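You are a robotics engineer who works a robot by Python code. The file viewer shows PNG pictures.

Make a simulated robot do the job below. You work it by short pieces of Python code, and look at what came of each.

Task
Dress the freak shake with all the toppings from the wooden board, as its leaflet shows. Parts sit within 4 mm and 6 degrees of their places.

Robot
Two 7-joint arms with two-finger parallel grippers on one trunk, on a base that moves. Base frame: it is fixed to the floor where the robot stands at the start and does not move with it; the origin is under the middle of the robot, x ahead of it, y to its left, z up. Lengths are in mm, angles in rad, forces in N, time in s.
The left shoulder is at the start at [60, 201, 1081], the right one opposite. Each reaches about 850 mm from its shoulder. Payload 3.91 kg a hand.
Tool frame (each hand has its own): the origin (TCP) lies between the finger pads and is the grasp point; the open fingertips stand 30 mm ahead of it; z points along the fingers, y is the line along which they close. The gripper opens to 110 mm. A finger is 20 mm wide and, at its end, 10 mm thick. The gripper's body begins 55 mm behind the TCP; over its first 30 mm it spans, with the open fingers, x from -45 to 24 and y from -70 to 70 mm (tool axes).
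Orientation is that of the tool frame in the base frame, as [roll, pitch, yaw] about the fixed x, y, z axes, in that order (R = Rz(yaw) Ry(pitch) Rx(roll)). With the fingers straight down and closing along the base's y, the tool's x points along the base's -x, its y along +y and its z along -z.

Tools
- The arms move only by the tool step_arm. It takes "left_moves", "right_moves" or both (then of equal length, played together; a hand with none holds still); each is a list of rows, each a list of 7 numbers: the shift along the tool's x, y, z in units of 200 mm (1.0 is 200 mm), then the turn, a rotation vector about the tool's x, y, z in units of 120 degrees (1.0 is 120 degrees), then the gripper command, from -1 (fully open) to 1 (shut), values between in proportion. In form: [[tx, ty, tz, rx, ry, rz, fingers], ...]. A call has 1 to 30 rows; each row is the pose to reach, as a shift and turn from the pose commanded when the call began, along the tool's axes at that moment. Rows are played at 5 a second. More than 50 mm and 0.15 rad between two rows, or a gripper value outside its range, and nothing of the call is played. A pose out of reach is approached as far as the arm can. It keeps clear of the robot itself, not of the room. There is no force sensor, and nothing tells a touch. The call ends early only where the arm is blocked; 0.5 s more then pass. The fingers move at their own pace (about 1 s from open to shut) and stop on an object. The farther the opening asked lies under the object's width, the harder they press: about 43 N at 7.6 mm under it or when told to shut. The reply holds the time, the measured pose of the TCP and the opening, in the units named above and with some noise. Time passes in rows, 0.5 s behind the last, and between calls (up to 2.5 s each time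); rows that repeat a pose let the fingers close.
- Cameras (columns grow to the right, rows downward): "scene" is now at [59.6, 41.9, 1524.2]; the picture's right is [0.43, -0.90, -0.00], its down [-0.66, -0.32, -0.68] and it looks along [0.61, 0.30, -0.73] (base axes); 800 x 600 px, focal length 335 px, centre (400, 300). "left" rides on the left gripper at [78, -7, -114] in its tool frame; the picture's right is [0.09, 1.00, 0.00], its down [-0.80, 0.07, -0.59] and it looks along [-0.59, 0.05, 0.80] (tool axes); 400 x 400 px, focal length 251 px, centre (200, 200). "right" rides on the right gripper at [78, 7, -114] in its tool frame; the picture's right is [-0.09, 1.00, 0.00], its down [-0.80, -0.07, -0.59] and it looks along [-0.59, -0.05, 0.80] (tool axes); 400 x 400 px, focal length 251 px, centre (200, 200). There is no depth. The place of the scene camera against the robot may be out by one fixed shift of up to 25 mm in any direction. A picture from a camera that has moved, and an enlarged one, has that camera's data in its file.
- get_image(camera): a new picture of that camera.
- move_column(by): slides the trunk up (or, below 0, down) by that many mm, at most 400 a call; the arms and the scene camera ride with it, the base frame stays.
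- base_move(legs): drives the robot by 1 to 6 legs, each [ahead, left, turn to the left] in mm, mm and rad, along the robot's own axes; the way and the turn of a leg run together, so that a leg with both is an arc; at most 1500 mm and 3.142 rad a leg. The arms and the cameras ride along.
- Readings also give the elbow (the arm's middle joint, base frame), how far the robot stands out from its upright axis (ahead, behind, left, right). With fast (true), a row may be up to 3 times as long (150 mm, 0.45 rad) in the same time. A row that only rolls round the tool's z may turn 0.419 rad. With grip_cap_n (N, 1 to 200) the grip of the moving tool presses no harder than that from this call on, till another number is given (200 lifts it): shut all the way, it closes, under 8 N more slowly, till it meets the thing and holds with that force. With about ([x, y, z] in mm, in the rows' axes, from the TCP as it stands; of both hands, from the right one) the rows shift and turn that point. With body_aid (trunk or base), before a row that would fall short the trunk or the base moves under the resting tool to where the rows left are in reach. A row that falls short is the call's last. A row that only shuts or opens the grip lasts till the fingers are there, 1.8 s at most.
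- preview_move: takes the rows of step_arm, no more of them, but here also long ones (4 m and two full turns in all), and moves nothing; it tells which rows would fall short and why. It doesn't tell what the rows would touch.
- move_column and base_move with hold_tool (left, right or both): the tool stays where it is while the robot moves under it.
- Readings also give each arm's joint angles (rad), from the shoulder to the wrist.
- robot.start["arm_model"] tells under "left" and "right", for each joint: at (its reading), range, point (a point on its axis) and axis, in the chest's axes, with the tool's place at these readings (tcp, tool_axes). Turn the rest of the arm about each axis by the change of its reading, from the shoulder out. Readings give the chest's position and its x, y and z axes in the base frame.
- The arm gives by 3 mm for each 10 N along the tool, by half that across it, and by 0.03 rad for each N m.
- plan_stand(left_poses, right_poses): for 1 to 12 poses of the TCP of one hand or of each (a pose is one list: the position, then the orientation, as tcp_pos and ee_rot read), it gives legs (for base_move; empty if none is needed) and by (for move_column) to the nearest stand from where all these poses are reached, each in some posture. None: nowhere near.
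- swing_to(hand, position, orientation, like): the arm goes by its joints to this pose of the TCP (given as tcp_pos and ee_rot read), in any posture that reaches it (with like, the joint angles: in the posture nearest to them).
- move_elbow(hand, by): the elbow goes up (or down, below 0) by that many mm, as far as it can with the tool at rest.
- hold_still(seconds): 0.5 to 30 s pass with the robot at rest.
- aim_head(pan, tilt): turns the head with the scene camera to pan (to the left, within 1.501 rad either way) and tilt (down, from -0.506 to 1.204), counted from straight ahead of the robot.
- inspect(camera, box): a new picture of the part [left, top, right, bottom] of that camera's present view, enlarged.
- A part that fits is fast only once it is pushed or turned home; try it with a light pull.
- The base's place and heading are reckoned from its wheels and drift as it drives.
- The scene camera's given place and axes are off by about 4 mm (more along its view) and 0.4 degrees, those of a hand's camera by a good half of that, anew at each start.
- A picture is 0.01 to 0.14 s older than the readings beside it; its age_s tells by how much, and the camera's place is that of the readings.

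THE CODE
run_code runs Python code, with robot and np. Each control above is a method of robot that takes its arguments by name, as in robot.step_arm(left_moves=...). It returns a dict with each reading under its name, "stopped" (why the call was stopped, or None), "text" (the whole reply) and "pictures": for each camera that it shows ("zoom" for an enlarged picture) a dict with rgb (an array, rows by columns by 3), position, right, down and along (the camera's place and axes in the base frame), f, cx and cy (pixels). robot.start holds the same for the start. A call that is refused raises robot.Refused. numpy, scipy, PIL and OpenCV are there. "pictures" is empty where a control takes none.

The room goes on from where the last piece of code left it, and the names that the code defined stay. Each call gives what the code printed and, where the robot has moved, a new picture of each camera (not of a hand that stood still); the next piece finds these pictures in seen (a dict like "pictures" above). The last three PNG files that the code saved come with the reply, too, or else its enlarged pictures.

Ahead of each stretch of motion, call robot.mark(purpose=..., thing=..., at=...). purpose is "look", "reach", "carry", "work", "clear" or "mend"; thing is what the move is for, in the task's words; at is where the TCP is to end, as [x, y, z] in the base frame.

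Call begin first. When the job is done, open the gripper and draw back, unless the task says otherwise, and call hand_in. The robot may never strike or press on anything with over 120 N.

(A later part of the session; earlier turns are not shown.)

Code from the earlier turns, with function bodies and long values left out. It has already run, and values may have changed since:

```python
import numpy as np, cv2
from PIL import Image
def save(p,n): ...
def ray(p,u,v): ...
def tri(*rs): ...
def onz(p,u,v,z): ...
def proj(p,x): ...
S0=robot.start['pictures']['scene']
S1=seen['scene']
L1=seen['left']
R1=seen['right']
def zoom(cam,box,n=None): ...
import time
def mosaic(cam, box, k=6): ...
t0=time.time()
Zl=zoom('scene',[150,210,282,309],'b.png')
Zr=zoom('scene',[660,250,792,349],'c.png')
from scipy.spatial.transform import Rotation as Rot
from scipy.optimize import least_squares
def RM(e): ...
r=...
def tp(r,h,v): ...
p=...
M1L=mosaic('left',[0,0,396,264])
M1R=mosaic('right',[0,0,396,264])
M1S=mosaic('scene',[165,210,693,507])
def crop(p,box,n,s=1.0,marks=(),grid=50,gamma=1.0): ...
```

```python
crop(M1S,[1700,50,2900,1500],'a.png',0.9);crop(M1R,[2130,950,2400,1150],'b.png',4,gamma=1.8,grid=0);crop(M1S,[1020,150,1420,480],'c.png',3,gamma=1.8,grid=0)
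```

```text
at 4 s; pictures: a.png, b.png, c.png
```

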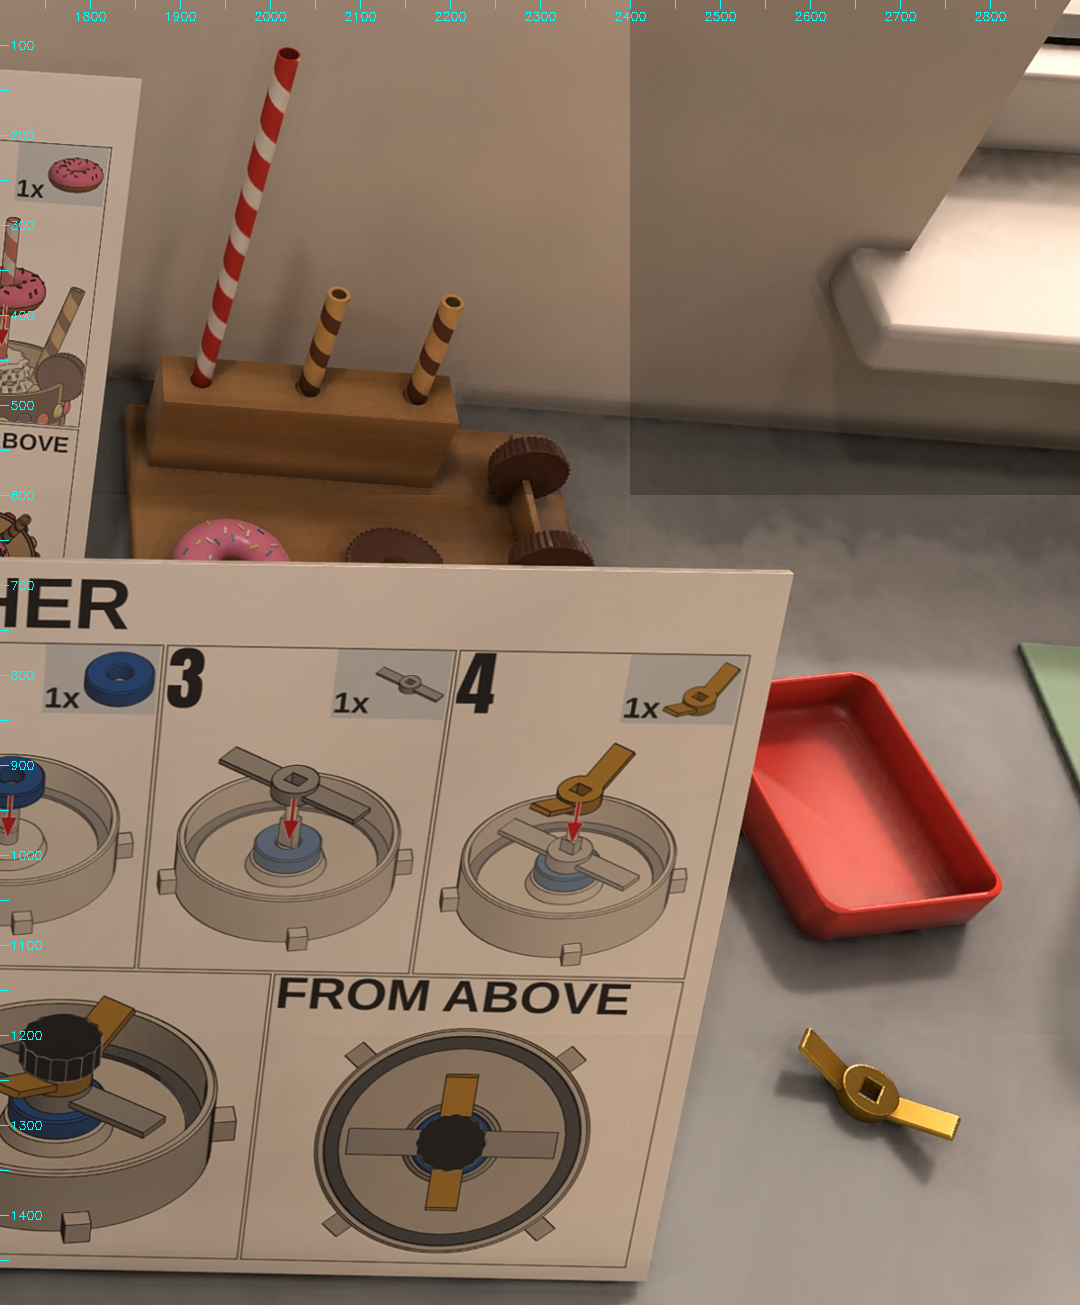

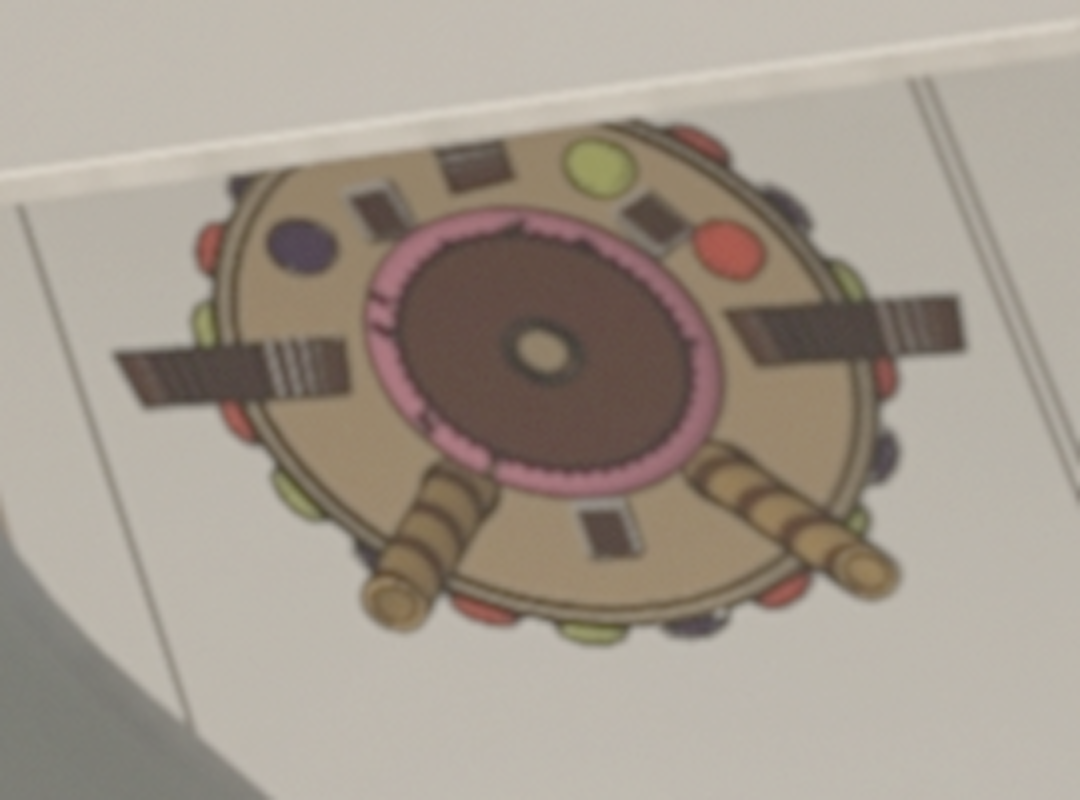

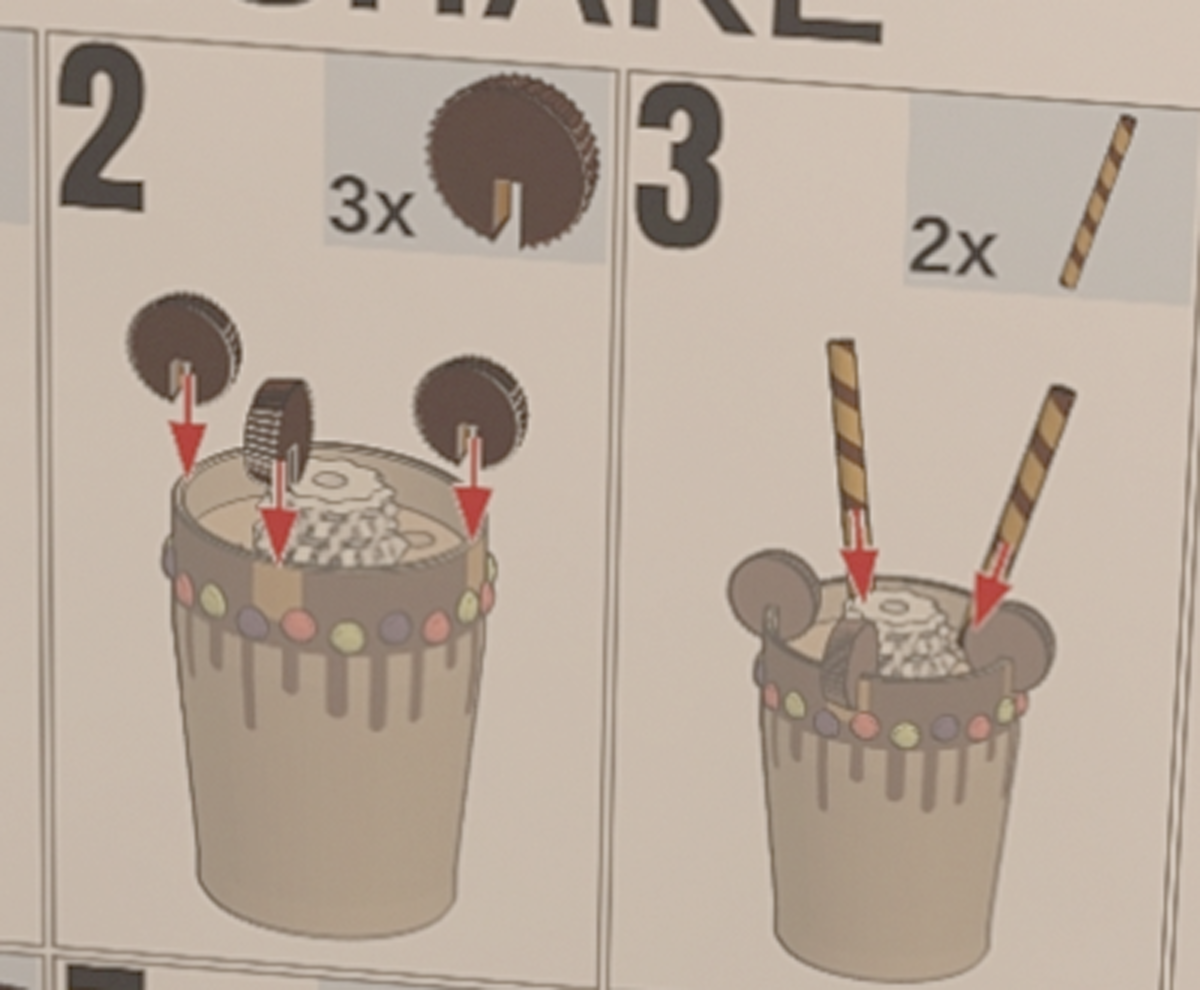

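```python
crop(M1L,[240,940,440,1120],'a.png',5,gamma=2,grid=0);crop(M1S,[1600,180,1860,540],'b.png',3,gamma=1.8,grid=0);crop(M1S,[1430,500,1800,690],'c.png',3.5,gamma=1.8,grid=0)
```

```text
at 4 s; pictures: a.png, b.png, c.png
```

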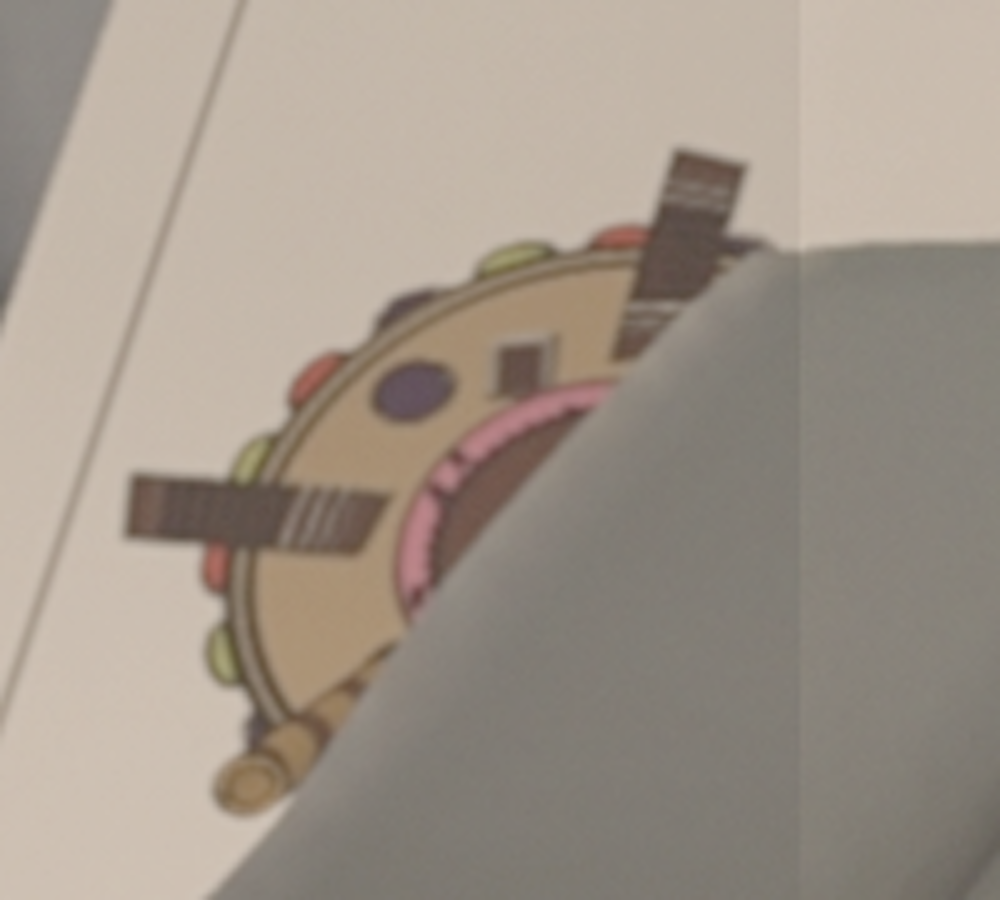

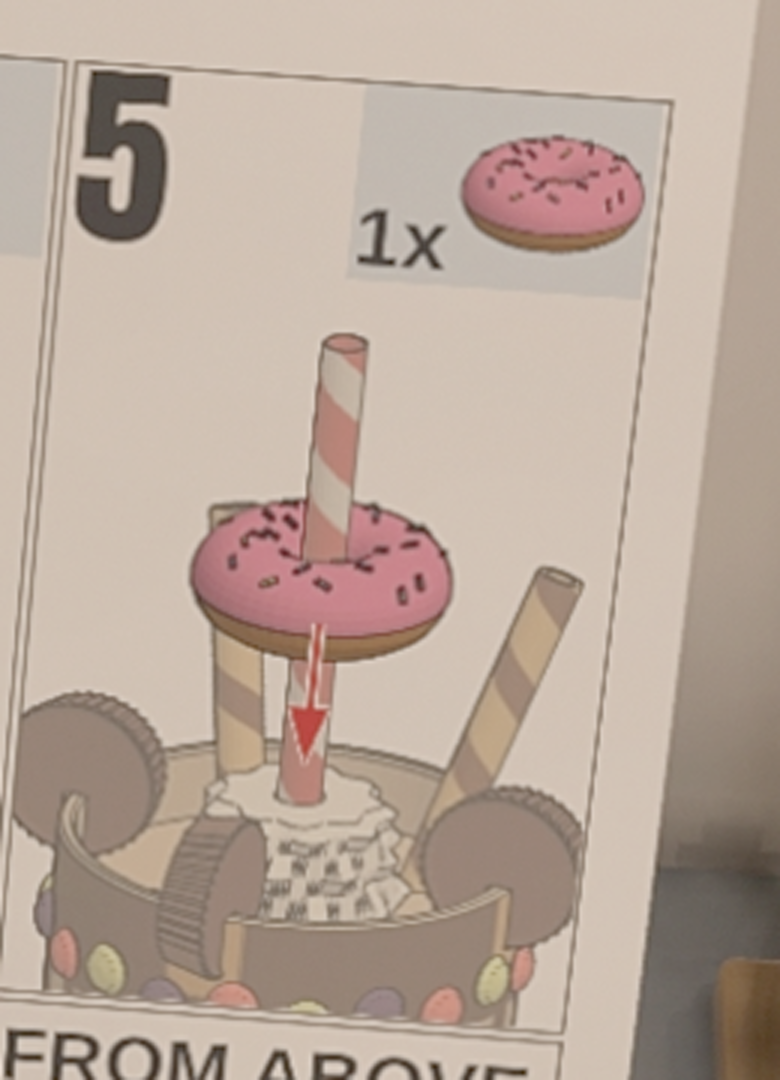

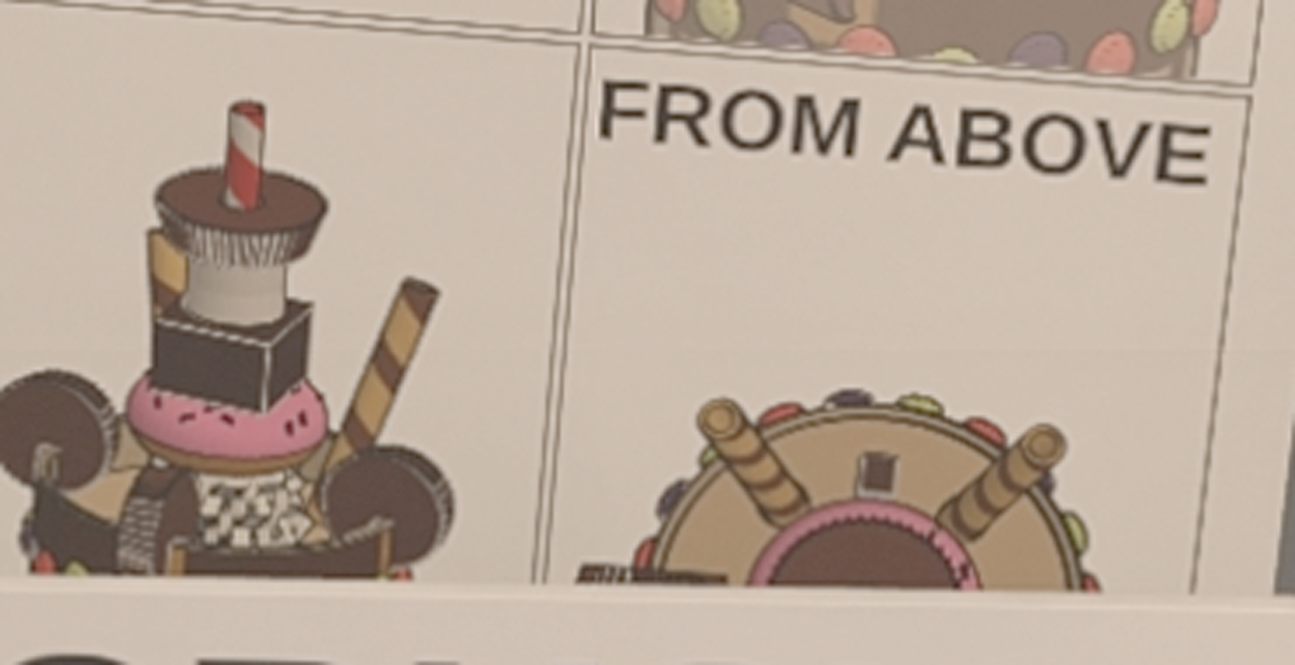

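```python
for i in range(3):
    g=robot.get_image(camera='left'); print(g.keys(), g['text'], g['pictures']['left']['position'],g['pictures']['left']['right'])
def camR(p):
    R=np.array([p['right'],p['down'],p['along']]).T
    U,_,V=np.linalg.svd(R);return U@V
def corr(p,c):
    R=camR(p);q=dict(p);q['position']=np.array(p['position'])+R@c[:3]
    R2=R@Rot.from_rotvec(c[3:6]).as_matrix();q['right'],q['down'],q['along']=R2.T;return q
obs=[dict(S=(948,1296),L=(1046,283)),dict(S=(775,1205),L=(1272,407)),dict(S=(1116,1238),L=(878,367)),dict(S=(873,906),L=(1234,784)),dict(S=(1181,934),L=(890,755)),
dict(S=(793,1039),L=(1285,615)),dict(S=(1179,1077),L=(848,574)),dict(S=(303,706),L=(1812,928)),dict(S=(426,709),L=(1683,946)),dict(S=(216,765),L=(1919,867)),dict(S=(224,814),L=(1901,801)),
dict(S=(848,742),L=(1295,978)),dict(S=(1211,665),L=(503,905)),dict(S=(963,991),L=(1057,637)),
dict(R=(1127.5,493.8),S=(2667.8,1260)),dict(R=(1710,1056),S=(2580,686.7)),dict(R=(1531,1254),S=(2181,590)),dict(R=(850,1160),S=(2831,765.6)),dict(R=(1600,1360),S=(2162,490)),
dict(L=(266,1035),R=(2158.8,1038)),dict(L=(290,1097),R=(2229,1101),S=(1728.6,626.6))]
names='blade plNL plNR plFL plFR scrL scrR cream whole redc greenc shBL iceTL spindle gold iceTR block mat w2hole fa1 fa2'.split()
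PP=dict(S=M1S,L=M1L,R=M1R)
fing=[('S',Zl,'left',(1,1),(205,430)),('S',Zl,'left',(-1,1),(248,369)),('S',Zr,'right',(-1,-1),(570,447)),('S',Zr,'right',(1,-1),(622,512)),
('L',M1L,'left',(1,-1),(663,861)),('L',M1L,'left',(-1,-1),(686,1030)),('L',M1L,'left',(1,1),(1768,949)),('L',M1L,'left',(-1,1),(1716,1105)),('R',M1R,'right',(1,1),(1769,859)),('R',M1R,'right',(-1,1),(1746,1029))]
X0=np.array([tri(*[ray(PP[k],*uv) for k,uv in o.items()])[0] for o in obs])
def res(x):
    C=dict(S=x[0:6],L=x[6:12],R=x[12:18]);w=x[18:21];X=x[21:].reshape(-1,3);e=[]
    Q={k:corr(PP[k],C[k]) for k in PP}
    for o,P in zip(obs,X):
        for k,uv in o.items(): e+=list((proj(Q[k],P)-uv)/1.5)
    for k,p,h,s,uv in fing: e+=list((proj(corr(p,C[k]),tp(r,h,(s[0]*w[0],s[1]*w[1],w[2])))-uv)/4)
    e+=list(C['S'][:3]/15)+list(C['S'][3:]/0.005)
    for k in 'LR': e+=list(C[k][:3]/2)+list(C[k][3:]/0.003)
    e+=list((w-[10,55.5,30])/[.5,1,.7])
    return np.array(e)
sol=least_squares(res,np.r_[np.zeros(18),10,55,30,X0.ravel()],x_scale='jac')
np.set_printoptions(suppress=True,precision=3,linewidth=150)
print(sol.x[:18].reshape(3,6),sol.x[18:21],sol.cost);print(sol.fun.round(1))
print('shift world',camR(M1S)@sol.x[:3])
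for n,P in zip(names,sol.x[21:].reshape(-1,3)): print(n,P.round(1))
CC=dict(scene=sol.x[0:6],left=sol.x[6:12],right=sol.x[12:18])
```

```text
dict_keys(['stopped', 'text', 'taken', 'pictures']) taken [ 385.7  419.9 1386.8] [-0.2843  0.9588  0.    ]
dict_keys(['stopped', 'text', 'taken', 'pictures']) taken [ 385.7  419.9 1386.8] [-0.2843  0.9588  0.    ]
dict_keys(['stopped', 'text', 'taken', 'pictures']) taken [ 385.7  419.9 1386.8] [-0.2843  0.9588  0.    ]
[[ 1.618 15.735 21.076  0.001  0.001 -0.001]
 [-2.105  0.183  0.918  0.     0.001  0.002]
 [-0.66  -0.24   1.877  0.     0.003 -0.   ]] [ 9.624 56.187 29.663] 6.051553715022181
[ 0.1 -0.1  0.1 -0.1  0.1 -0.1  0.1 -0.1 -0.2  0.2 -0.2  0.2 -0.2  0.2 -0.1  0.2  0.1 -0.2  0.1 -0.2  0.2 -0.2  0.1 -0.1  0.1 -0.2  0.1 -0.1 -0.1
  0.1 -0.1  0.1  0.1 -0.1  0.1 -0.1  0.  -0.   0.  -0.  -0.2  0.1 -0.1  0.1 -0.1  0.1 -0.1  0.1  0.1 -0.2  0.1 -0.1 -0.3  0.4 -0.2  0.3  0.2  0.2
  0.1  0.3 -0.  -0.1 -0.  -0.1 -0.  -0.1 -0.  -0.1  0.   0.1  0.   0.1 -0.1 -0.4  0.  -0.5  0.  -0.2  0.   0.2  0.4 -0.1  0.2  0.   0.7 -0.1 -0.3
  0.   0.2  0.  -0.3 -0.3 -0.5  0.5 -0.2  0.  -0.2  0.1  0.1 -0.2 -0.   0.2 -0.1  0.1 -0.2 -0.1  0.1  1.   1.4  0.1  0.2 -0.2 -1.1  0.1  0.5  0.1
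  0.5  0.6 -0.3 -0.1  0.9  0.   0.9 -0.  -0.8  0.7 -0.5]
shift world [  2.439  -0.931 -26.222]
blade [448.3 381.7 812.5]
plNL [462.6 463.2 805.4]
plNR [488.6 332.5 807.2]
plFL [593.2 489.4 804.8]
plFR [619.2 358.  806.2]
scrL [524.8 488.  811.7]
scrR [556.  333.2 810.7]
cream [530.  651.1 964. ]
whole [556.5 628.9 937.2]
redc [510.6 687.1 938.1]
greenc [493.5 670.5 937.3]
shBL [665.4 538.4 808.4]
iceTL [ 575.1  305.8 1064.9]
spindle [540.7 410.7 864.3]
gold [ 653.  -228.6  809.2]
iceTR [ 692.2  -97.2 1064.1]
block [931.6 -32.4 814.9]
mat [ 925.  -323.9  801.2]
w2hole [944.5  -9.3 865.1]
fa1 [776.9 147.1 862.9]
fa2 [786.8 165.9 885.2]
at 4 s; pictures: none, as the robot has not moved
```

```python
SHIFT=Rot.from_euler('z',-0.2).apply(camR(M1S)@CC['scene'][:3])
def fix(p,cam=None):
    cam=cam or p['cam']
    if cam=='scene':
        q=corr(p,np.r_[0,0,0,CC['scene'][3:]]);q['position']=q['position']+Rot.from_euler('z',HEAD).apply(SHIFT)
    else: q=corr(p,CC[cam])
    q['cam']=cam
    return q
HEAD=0.2
A1S,A1L,A1R=fix(M1S),fix(M1L),fix(M1R)
def circ(c,rad,n=(0,0,1),a0=0,a1=2*np.pi,N=90):
    n=np.array(n,float);n/=np.linalg.norm(n)
    a=np.array([1.,0,0]) if abs(n[0])<.9 else np.array([0,1.,0]);a=a-n*(a@n);a/=np.linalg.norm(a);b=np.cross(n,a)
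    t=np.linspace(a0,a1,N);return np.array(c)+rad*(np.outer(np.cos(t),a)+np.outer(np.sin(t),b))
def pj(p,X): return np.array([proj(p,x) for x in X])
crop(A1S,[130,580,530,930],'a.png',3,gamma=1.5,grid=25);crop(A1L,[1570,670,2010,1080],'b.png',2.6,gamma=1.5,grid=25);crop(A1R,[1340,800,1900,1400],'c.png',1.8,gamma=1.5,grid=25)
```

```text
at 4 s; pictures: a.png, b.png, c.png
```

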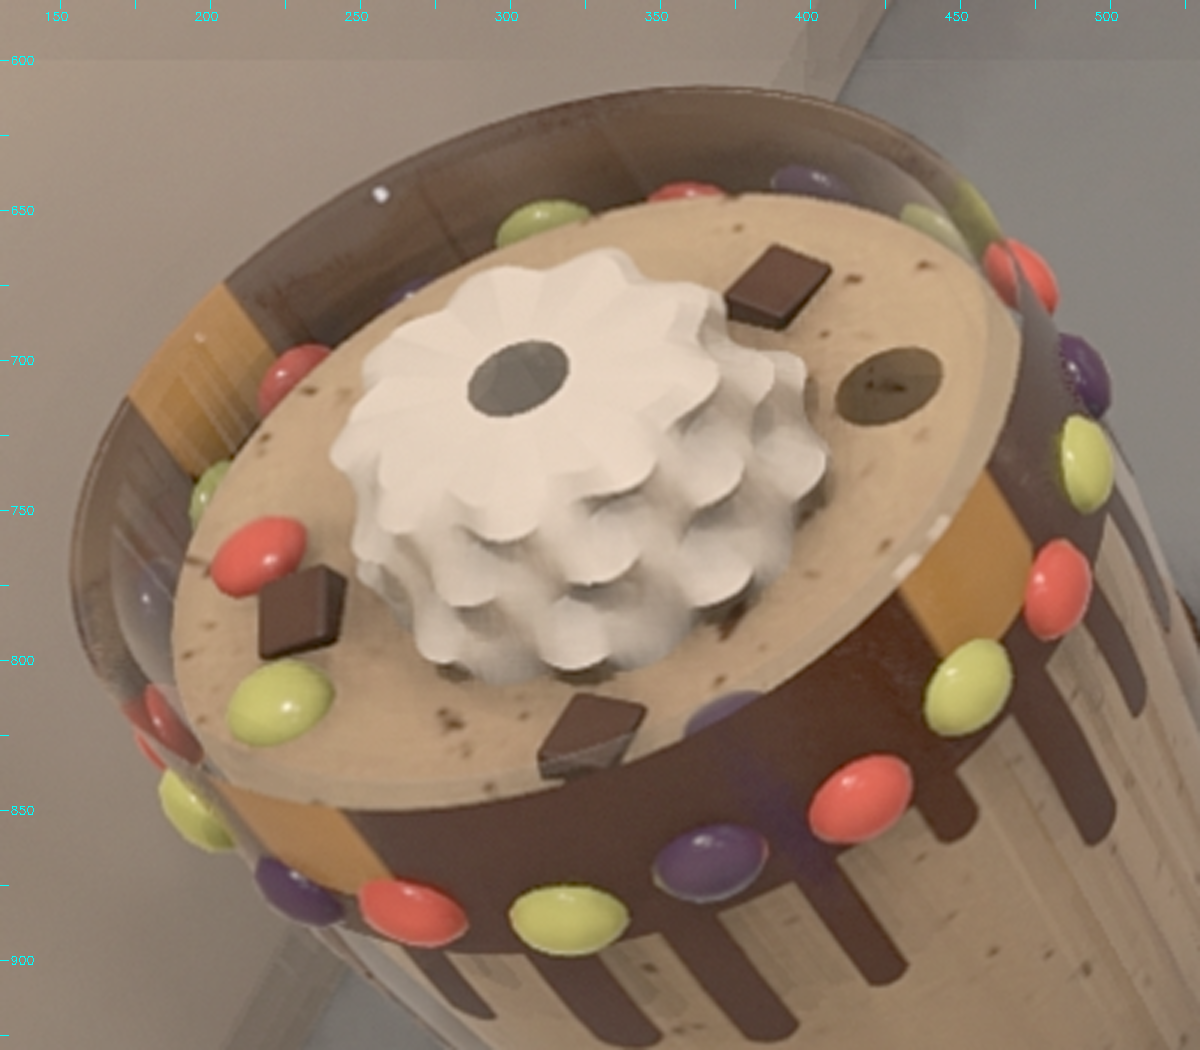

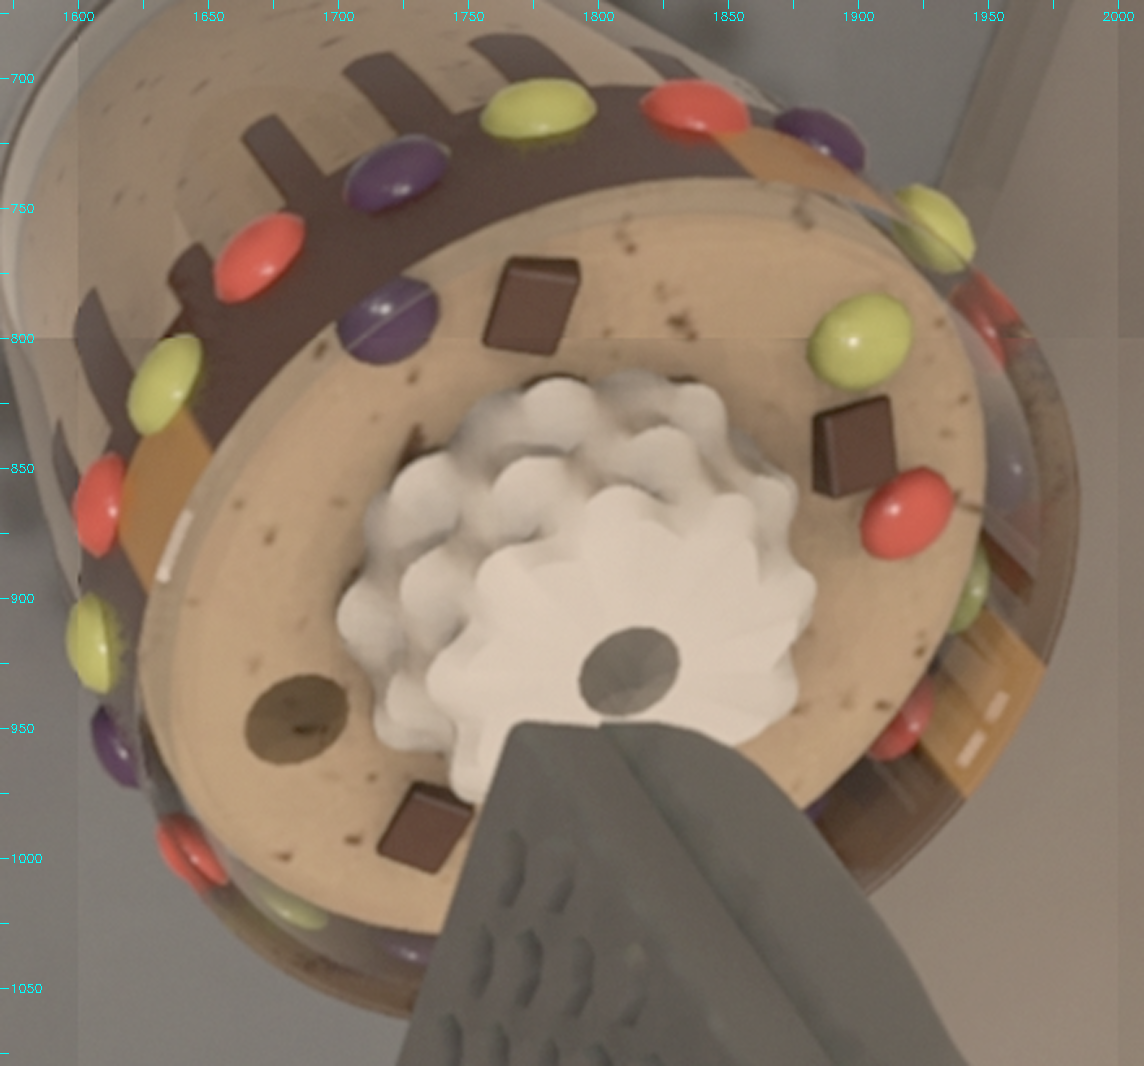

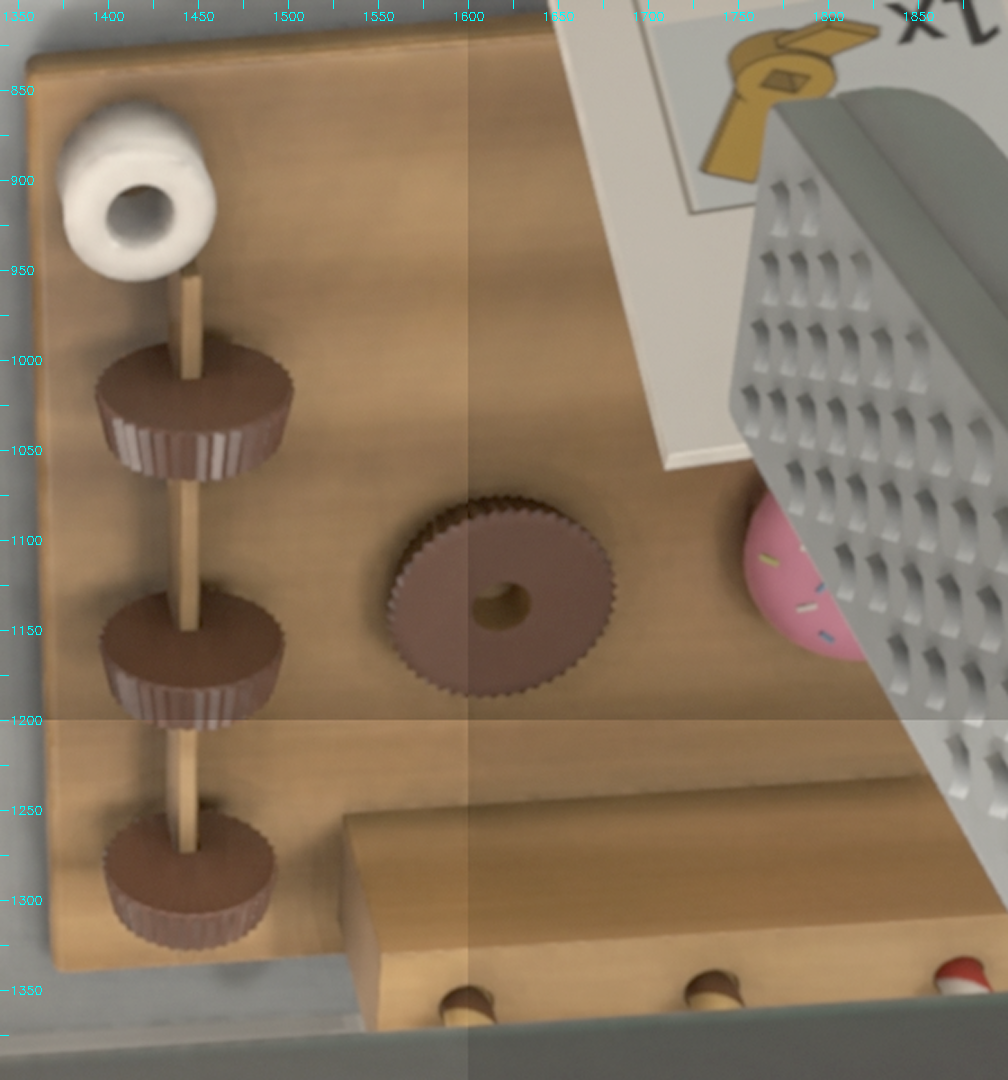

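```python
def un(pts,l,t,s): return np.array(pts,float)/s+[l,t]
rimS=un([(70,580),(90,470),(128,399),(224,281),(330,195),(450,133),(600,94),(720,86),(850,106),(940,158),(1020,330),(988,468),(898,592),(770,692),(600,768),(450,803),(345,809),(225,785),(100,680)],130,580,3)
rimL=un([(139,680),(152,588),(214,453),(330,322),(470,231),(620,183),(750,178),(1020,318),(1065,400),(1081,500),(1047,666),(966,799),(870,897),(405,1019),(300,985),(220,922)],1570,670,2.6)
def onzf(p,uv,z):
    o,d=ray(p,*uv);return o+d*(z-o[2])/d[2]
def rr(x): return [np.linalg.norm(onzf(p,uv,x[2])[:2]-x[:2])-x[3] for p,U in((A1S,rimS),(A1L,rimL)) for uv in U]
s=least_squares(rr,[530,651,955,52]);print(s.x,s.fun.round(1));RIM=s.x
def ang(P): d=P[:2]-RIM[:2];return np.degrees(np.arctan2(d[1],d[0])).round(1),np.linalg.norm(d).round(1)
for uv in un([(128,399),(224,281),(988,468),(898,592),(345,809),(225,785)],130,580,3): print('S',ang(onzf(A1S,uv,RIM[2])))
for uv in un([(1047,666),(966,799),(152,588),(214,453),(752,178),(885,208)],1570,670,2.6): print('L',ang(onzf(A1L,uv,RIM[2])))
cr=tri(ray(A1S,*un((518.5,378),130,580,3)),ray(A1L,*un((630,671),1570,670,2.6)));print(cr)
wh=tri(ray(A1S,*un((889,386),130,580,3)),ray(A1L,*un((297,720),1570,670,2.6)));print(wh,ang(wh[0]))
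for uv in un([(468,392),(569,366),(520,341),(505,416)],130,580,3): print('cream hole',np.linalg.norm(onzf(A1S,uv,cr[0][2])-cr[0]))
for uv in un([(836,402),(942,372),(895,349),(878,425)],130,580,3): print('w hole',np.linalg.norm(onzf(A1S,uv,wh[0][2])-wh[0]))
print('inner rim',[ang(onzf(A1S,uv,RIM[2])) for uv in un([(450,784),(345,792),(900,562),(955,490)],130,580,3)])
U=np.array([np.cos(.2),np.sin(.2),0]);V=np.array([-np.sin(.2),np.cos(.2),0])
def uv_(P): return np.array([P@U,P@V,P[2]]).round(1)
def rb(pt,z): return onzf(A1R,un(pt,1340,800,1.8),z)
for n,pt,z in [('board NR',(30,72),814),('board FR',(56,970),814),('board N',(550,30),814),('marsh top',(140,216),838),('cup top',(500,605),828),('blk',(344,816),814),('blkF',(380,953),865),('w2',(468,1008),865),('w1',(713,992),865),('straw',(961,976),865)]:
    print(n,rb(pt,z).round(1),uv_(rb(pt,z)))
print('far cup',tri(ray(A1R,*un((187,852),1340,800,1.8)),ray(A1S,*un((527,481),1700,50,.9))))
print('donut',onzf(A1L,(100,1060),828), 'brownie',onzf(A1L,(15,940),836),onzf(A1L,(98,930),836))
print('shake',uv_(cr[0]),'iceTL',uv_(np.array([575.1,305.8,1064.9])),'iceTR',uv_(np.array([692.2,-97.2,1064.1])))
for pt in [(540,1100),(480,1160)]: print('chest',onzf(fix(S1,'scene'),(395,497),1000))
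```

```text
[530.174 651.241 953.38   54.847] [ 0.1 -0.  -0.4 -0.2  0.7  0.9  0.1 -0.2  0.1 -0.4 -0.2  0.6  0.7  0.3 -0.5 -0.3  0.2  0.5  0.1 -0.6 -0.3 -0.2 -0.   0.2  0.1 -0.1 -0.3  0.  -0.1
 -0.2 -0.4 -0.  -0.3  0.2 -0. ]
S (np.float64(102.4), np.float64(54.4))
S (np.float64(82.4), np.float64(54.7))
S (np.float64(-78.8), np.float64(55.4))
S (np.float64(-98.5), np.float64(55.5))
S (np.float64(-167.7), np.float64(55.1))
S (np.float64(176.0), np.float64(55.3))
L (np.float64(101.9), np.float64(54.6))
L (np.float64(82.6), np.float64(54.4))
L (np.float64(-79.6), np.float64(54.6))
L (np.float64(-97.9), np.float64(54.7))
L (np.float64(-168.0), np.float64(54.7))
L (np.float64(175.2), np.float64(54.9))
(array([530.1, 651.3, 963.9]), [0.1, 0.1])
(array([557.4, 630.2, 935.7]), [0.0, 0.0]) (np.float64(-37.7), np.float64(34.4))
cream hole 5.693991809737655
cream hole 5.840479596401651
cream hole 5.957059425579758
cream hole 5.6907313550433445
w hole 6.384820408598407
w hole 6.467198422808302
w hole 6.009408136743937
w hole 6.1376180714666635
inner rim [(np.float64(-155.8), np.float64(51.8)), (np.float64(-168.8), np.float64(52.8)), (np.float64(-94.8), np.float64(52.7)), (np.float64(-82.7), np.float64(52.9))]
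board NR [ 756.  -138.3  814. ] [ 713.5 -285.7  814. ]
board FR [987.7 -91.9 814. ] [ 949.8 -286.3  814. ]
board N [735.9 -38.4 814. ] [ 713.6 -183.8  814. ]
marsh top [ 773.1 -115.5  838. ] [ 734.7 -266.8  838. ]
cup top [860.2 -17.  828. ] [ 839.7 -187.6  828. ]
blk [932.  -32.1 814. ] [ 907.  -216.6  814. ]
blkF [931.1 -33.  865. ] [ 906.  -217.3  865. ]
w2 [945.   -9.1 865. ] [ 924.3 -196.7  865. ]
w1 [934.   44.6 865. ] [ 924.3 -141.8  865. ]
straw [923.1  98.6 865. ] [924.3 -86.8 865. ]
far cup (array([928.7, -73.9, 837.2]), [0.3, 0.3])
donut [835.718  60.843 828.   ] brownie [779.393  40.916 836.   ] [765.44   72.969 836.   ]
shake [648.9 533.  963.9] iceTL [ 624.4  185.4 1064.9] iceTR [ 659.1 -232.8 1064.1]
chest [ 326.623  167.692 1000.   ]
chest [ 326.623  167.692 1000.   ]
at 4 s; pictures: none, as the robot has not moved
```

```python
F1=fix(S1,'scene')
for n,pt in dict(left1=(415,598),left2=(0,1335),front1=(0,1412),front2=(800,1490),iceBL=(1229,1447),iceBR=(2419,1473),back=(2300,497),back2=(2800,540)).items(): print(n,uv_(onzf(A1S,pt,802)))
print('corner',uv_(onzf(fix(Zl,'scene'),(636,373),802)))
print('front R',uv_(onzf(F1,(799,514),802)),'leg R',uv_(onzf(F1,(657,545),0)),'leg L',uv_(onzf(F1,(283,500),0)))
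print('ice foot rear L',uv_(onzf(A1L,(785,712),802)),'R',uv_(onzf(A1R,(1512,778),802)))
def vert(p,uv,xy):
    o,d=ray(p,*uv);t=((np.array(xy)-o[:2])@d[:2])/(d[:2]@d[:2]);return (o+t*d).round(1)
for n,b,t in [('straw',(201,381),(288,53)),('w1',(309,388),(339,293)),('w2',(416,396),(453,302))]:
    B=onzf(A1S,un(b,1700,50,.9),865);print(n,B.round(1),vert(A1S,un(t,1700,50,.9),B[:2]))
for z in (1060,1064,1068): print('shake leaflet top',uv_(onzf(A1S,un((142,79),1700,50,.9),z)),uv_(onzf(F1,(300.6,221.5),z)))
print(uv_(np.array([665.4,538.4,808.4])))
Zw=zoom('scene',[20,0,300,290],'a.png');Zv=zoom('scene',[200,440,600,600],'b.png')
pv=robot.preview_move(left_moves=[[-0.5,0,0,0,0,0,-1]]);print(pv)
print(robot.plan_stand(left_poses=[[930,-75,860,3.1416,0,-1.37],[530,705,980,3.1416,0,-1.53]]))
Image.fromarray(S0['rgb'][0:320,0:420]).resize((1260,960),Image.BICUBIC).save('c.png')
```

```text
left1 [826.  631.6 802. ]
left2 [469.4 633.  802. ]
front1 [443.2 617.5 802. ]
front2 [446.4 322.3 802. ]
iceBL [475.9 174.3 802. ]
iceBR [ 509.7 -246.9  802. ]
back [ 986.9 -291.1  802. ]
back2 [ 982.3 -533.8  802. ]
corner [984.  629.3 802. ]
front R [ 440.5 -673.4  802. ] leg R [ 483.1 -871.4    0. ] leg L [485.4 582.2   0. ]
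ice foot rear L [666.2 187.5 802. ] R [ 700.1 -229.2  802. ]
straw [921.7  98.6 865. ] [ 921.8   99.4 1073.4]
w1 [933.4  44.2 865. ] [933.5  45.1 933.1]
w2 [944.1  -9.4 865. ] [944.2  -9.  932.6]
shake leaflet top [ 916.1  -24.4 1060. ] [ 918.3  398.6 1060. ]
shake leaflet top [ 910.7  -23.6 1064. ] [ 913.  396. 1064.]
shake leaflet top [ 905.4  -22.7 1068. ] [ 907.6  393.5 1068. ]
[759.1 395.5 808.4]
{'stopped': None, 'text': 'every row is in reach', 'every row is in reach': '', 'pictures': {}}
{'stopped': None, 'text': 'legs: [[75.0, 75.0, 0.0], [0.0, 0.0, -1.571]]\nby: 0.0', 'legs': [[75.0, 75.0, 0.0], [0.0, 0.0, -1.571]], 'by': 0.0, 'pictures': {}}
at 4 s; pictures: scene, a.png, b.png, c.png
```

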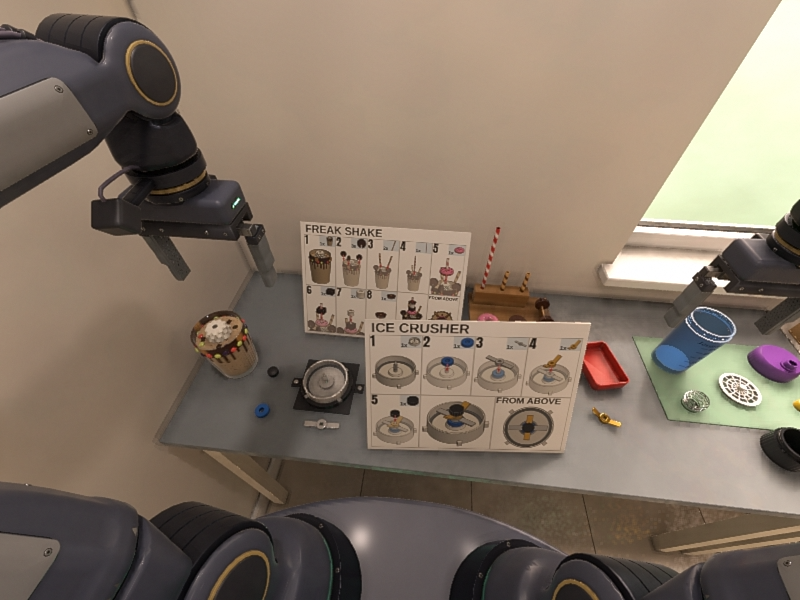

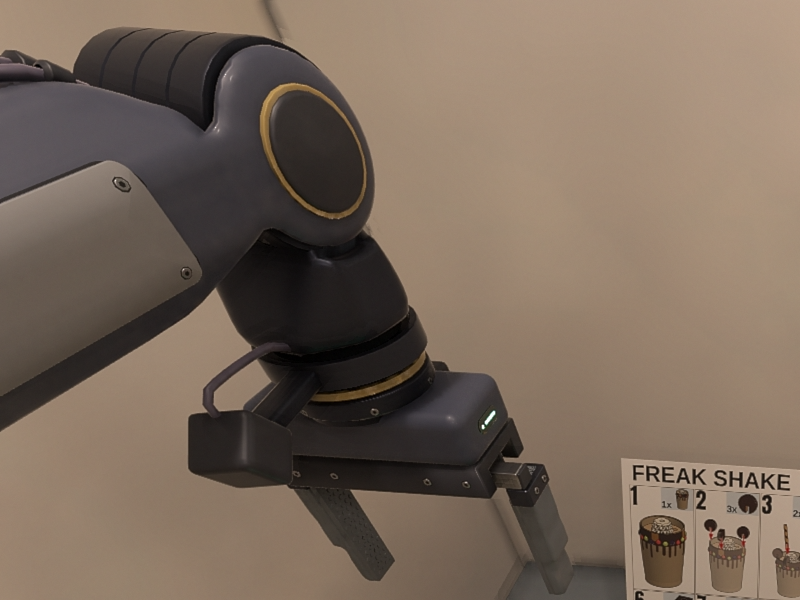

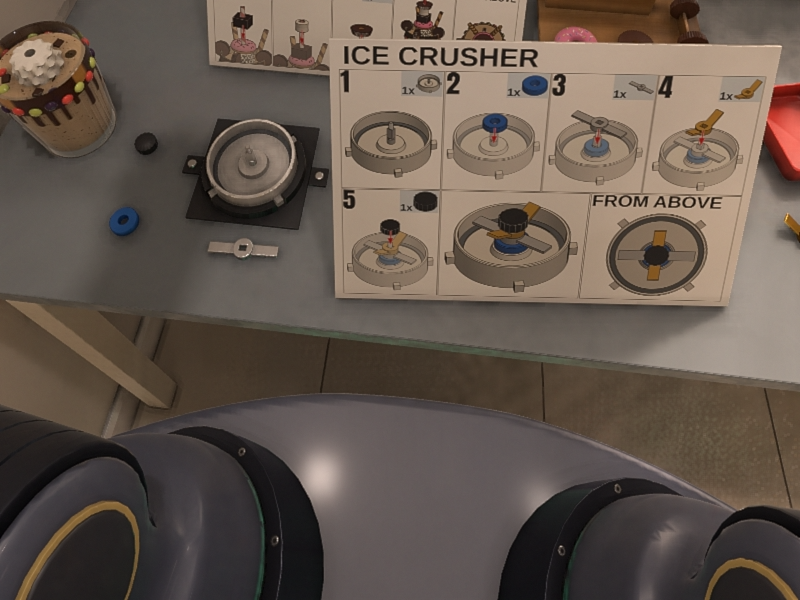

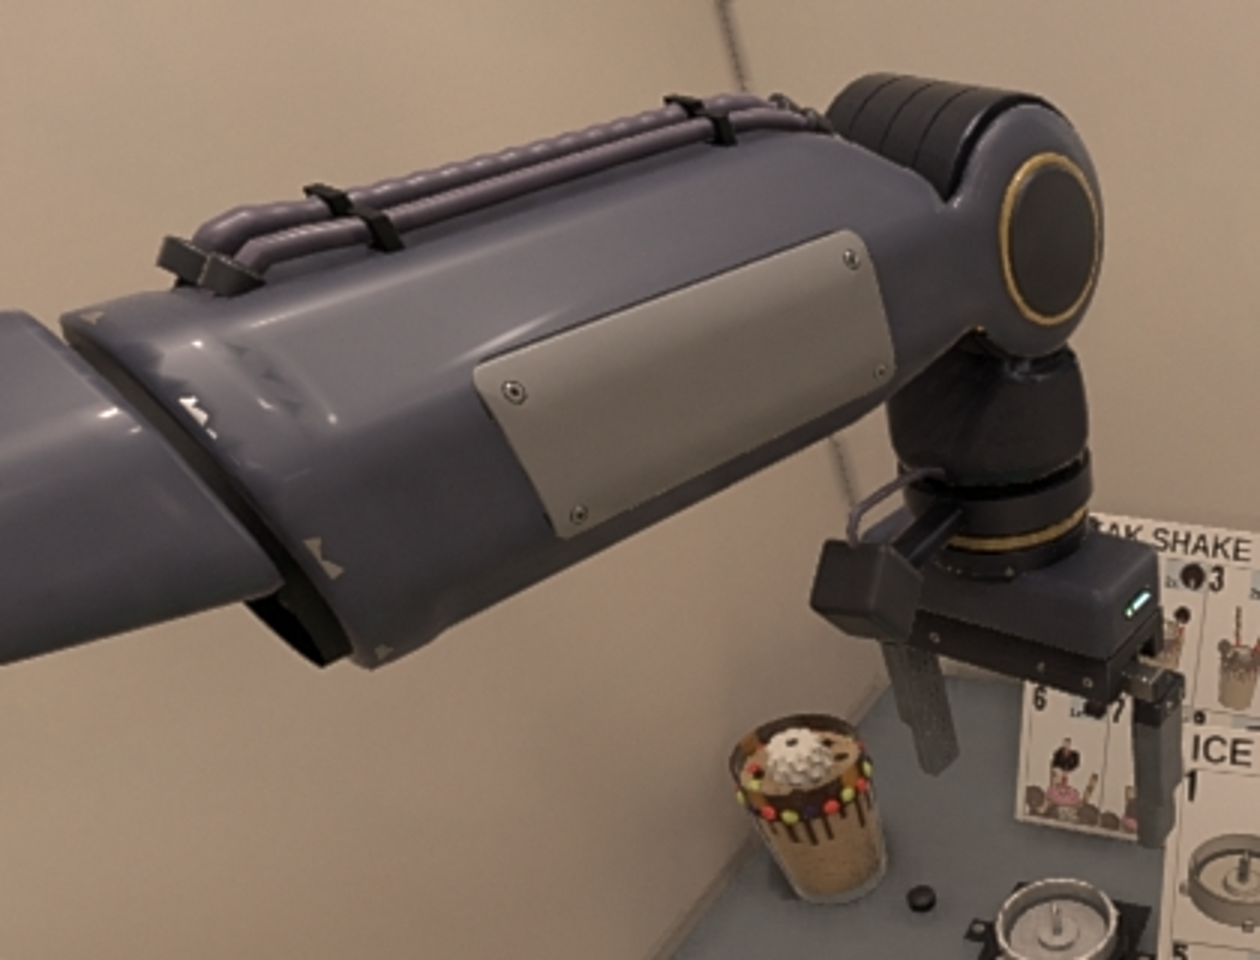

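```python
Fv=fix(Zv,'scene');Fw=fix(Zw,'scene')
print('skirting foot',uv_(onzf(Fv,(165,322),0)),uv_(onzf(Fv,(132,428),0)))
HEAD=0.0;F0=fix(S0,'scene');HEAD=0.2
print('skirting foot S0',uv_(onzf(F0,(316,385),0)),uv_(onzf(F0,(207,598),0)))
# the room's corner line: azimuth from two stands
for p,pts in((F0,[(241,3),(249,27),(281,153)]),(Fw,[(268,3),(283,38),(372,232),(520,555)])):
    for pt in pts:
        o,d=ray(p,*pt);o2=np.array([o@U,o@V]);d2=np.array([d@U,d@V]);print([ (uu,round(o2[1]+d2[1]/d2[0]*(uu-o2[0]))) for uu in (985,1000,1020,1040)])
B=np.array([160.7,107.1,0])
for z in (960,1000):print([ (uv_(onzf(Fv,pt,z)-B)[:2]) for pt in [(112,436),(200,412),(300,398),(400,394),(500,408),(600,440),(730,508)]])
# arm sizes
W=tp(r,'left',(0,0,-205));print('wrist px',proj(Fw,W),np.linalg.norm(W-Fw['position']))
Rl=RM(r['left_ee_rot'])
def boxpts(lo,hi):
    c=[np.array([x,y,z]) for x in(lo[0],hi[0]) for y in(lo[1],hi[1]) for z in(lo[2],hi[2])]
    return [np.array([c[i],c[j]]) for i in range(8) for j in range(i) if np.sum(c[i]!=c[j])==1]
mk=[pj(Fw,[tp(r,'left',v) for v in e]) for e in boxpts((-30,-60,-100),(24,60,-55))+boxpts((62,-25,-145),(105,12,-100))]
ax=np.array([0.1721,0.9851,0]);ax=Rot.from_euler('z',.2).apply(ax)
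mk+=[pj(Fw,circ(W+s*ax,35,ax)) for s in(-50,50)]+[pj(Fw,circ(tp(r,'left',(0,0,-130)),42))]
crop(Fw,[0,0,800,600],'a.png',1.5,marks=mk,grid=0,gamma=1.5)
crop(fix(Zl,'scene'),[400,150,800,600],'b.png',2,grid=0,gamma=1.5)
```

```text
skirting foot [629.3 633.2   0. ] [431.5 633.3   0. ]
skirting foot S0 [762.1 630.8   0. ] [-57.1 659.9   0. ]
[(985, 643), (1000, 653), (1020, 666), (1040, 680)]
[(985, 638), (1000, 648), (1020, 661), (1040, 674)]
[(985, 639), (1000, 649), (1020, 663), (1040, 676)]
[(985, 638), (1000, 649), (1020, 664), (1040, 680)]
[(985, 639), (1000, 650), (1020, 665), (1040, 680)]
[(985, 638), (1000, 650), (1020, 665), (1040, 680)]
[(985, 637), (1000, 649), (1020, 664), (1040, 679)]
[array([133.3, 234.1]), array([155.3, 172.4]), array([172.4,  97.4]), array([183. ,  19.8]), array([181.3, -58.3]), array([ 167.8, -133.5]), array([ 135.5, -222.1])]
[array([129. , 219.1]), array([149.6, 161.5]), array([165.5,  91.5]), array([175.4,  19.1]), array([173.8, -53.8]), array([ 161.3, -124. ]), array([ 131.1, -206.7])]
wrist px [237.341 147.049] 396.4264829078843
at 4 s; pictures: a.png, b.png
```

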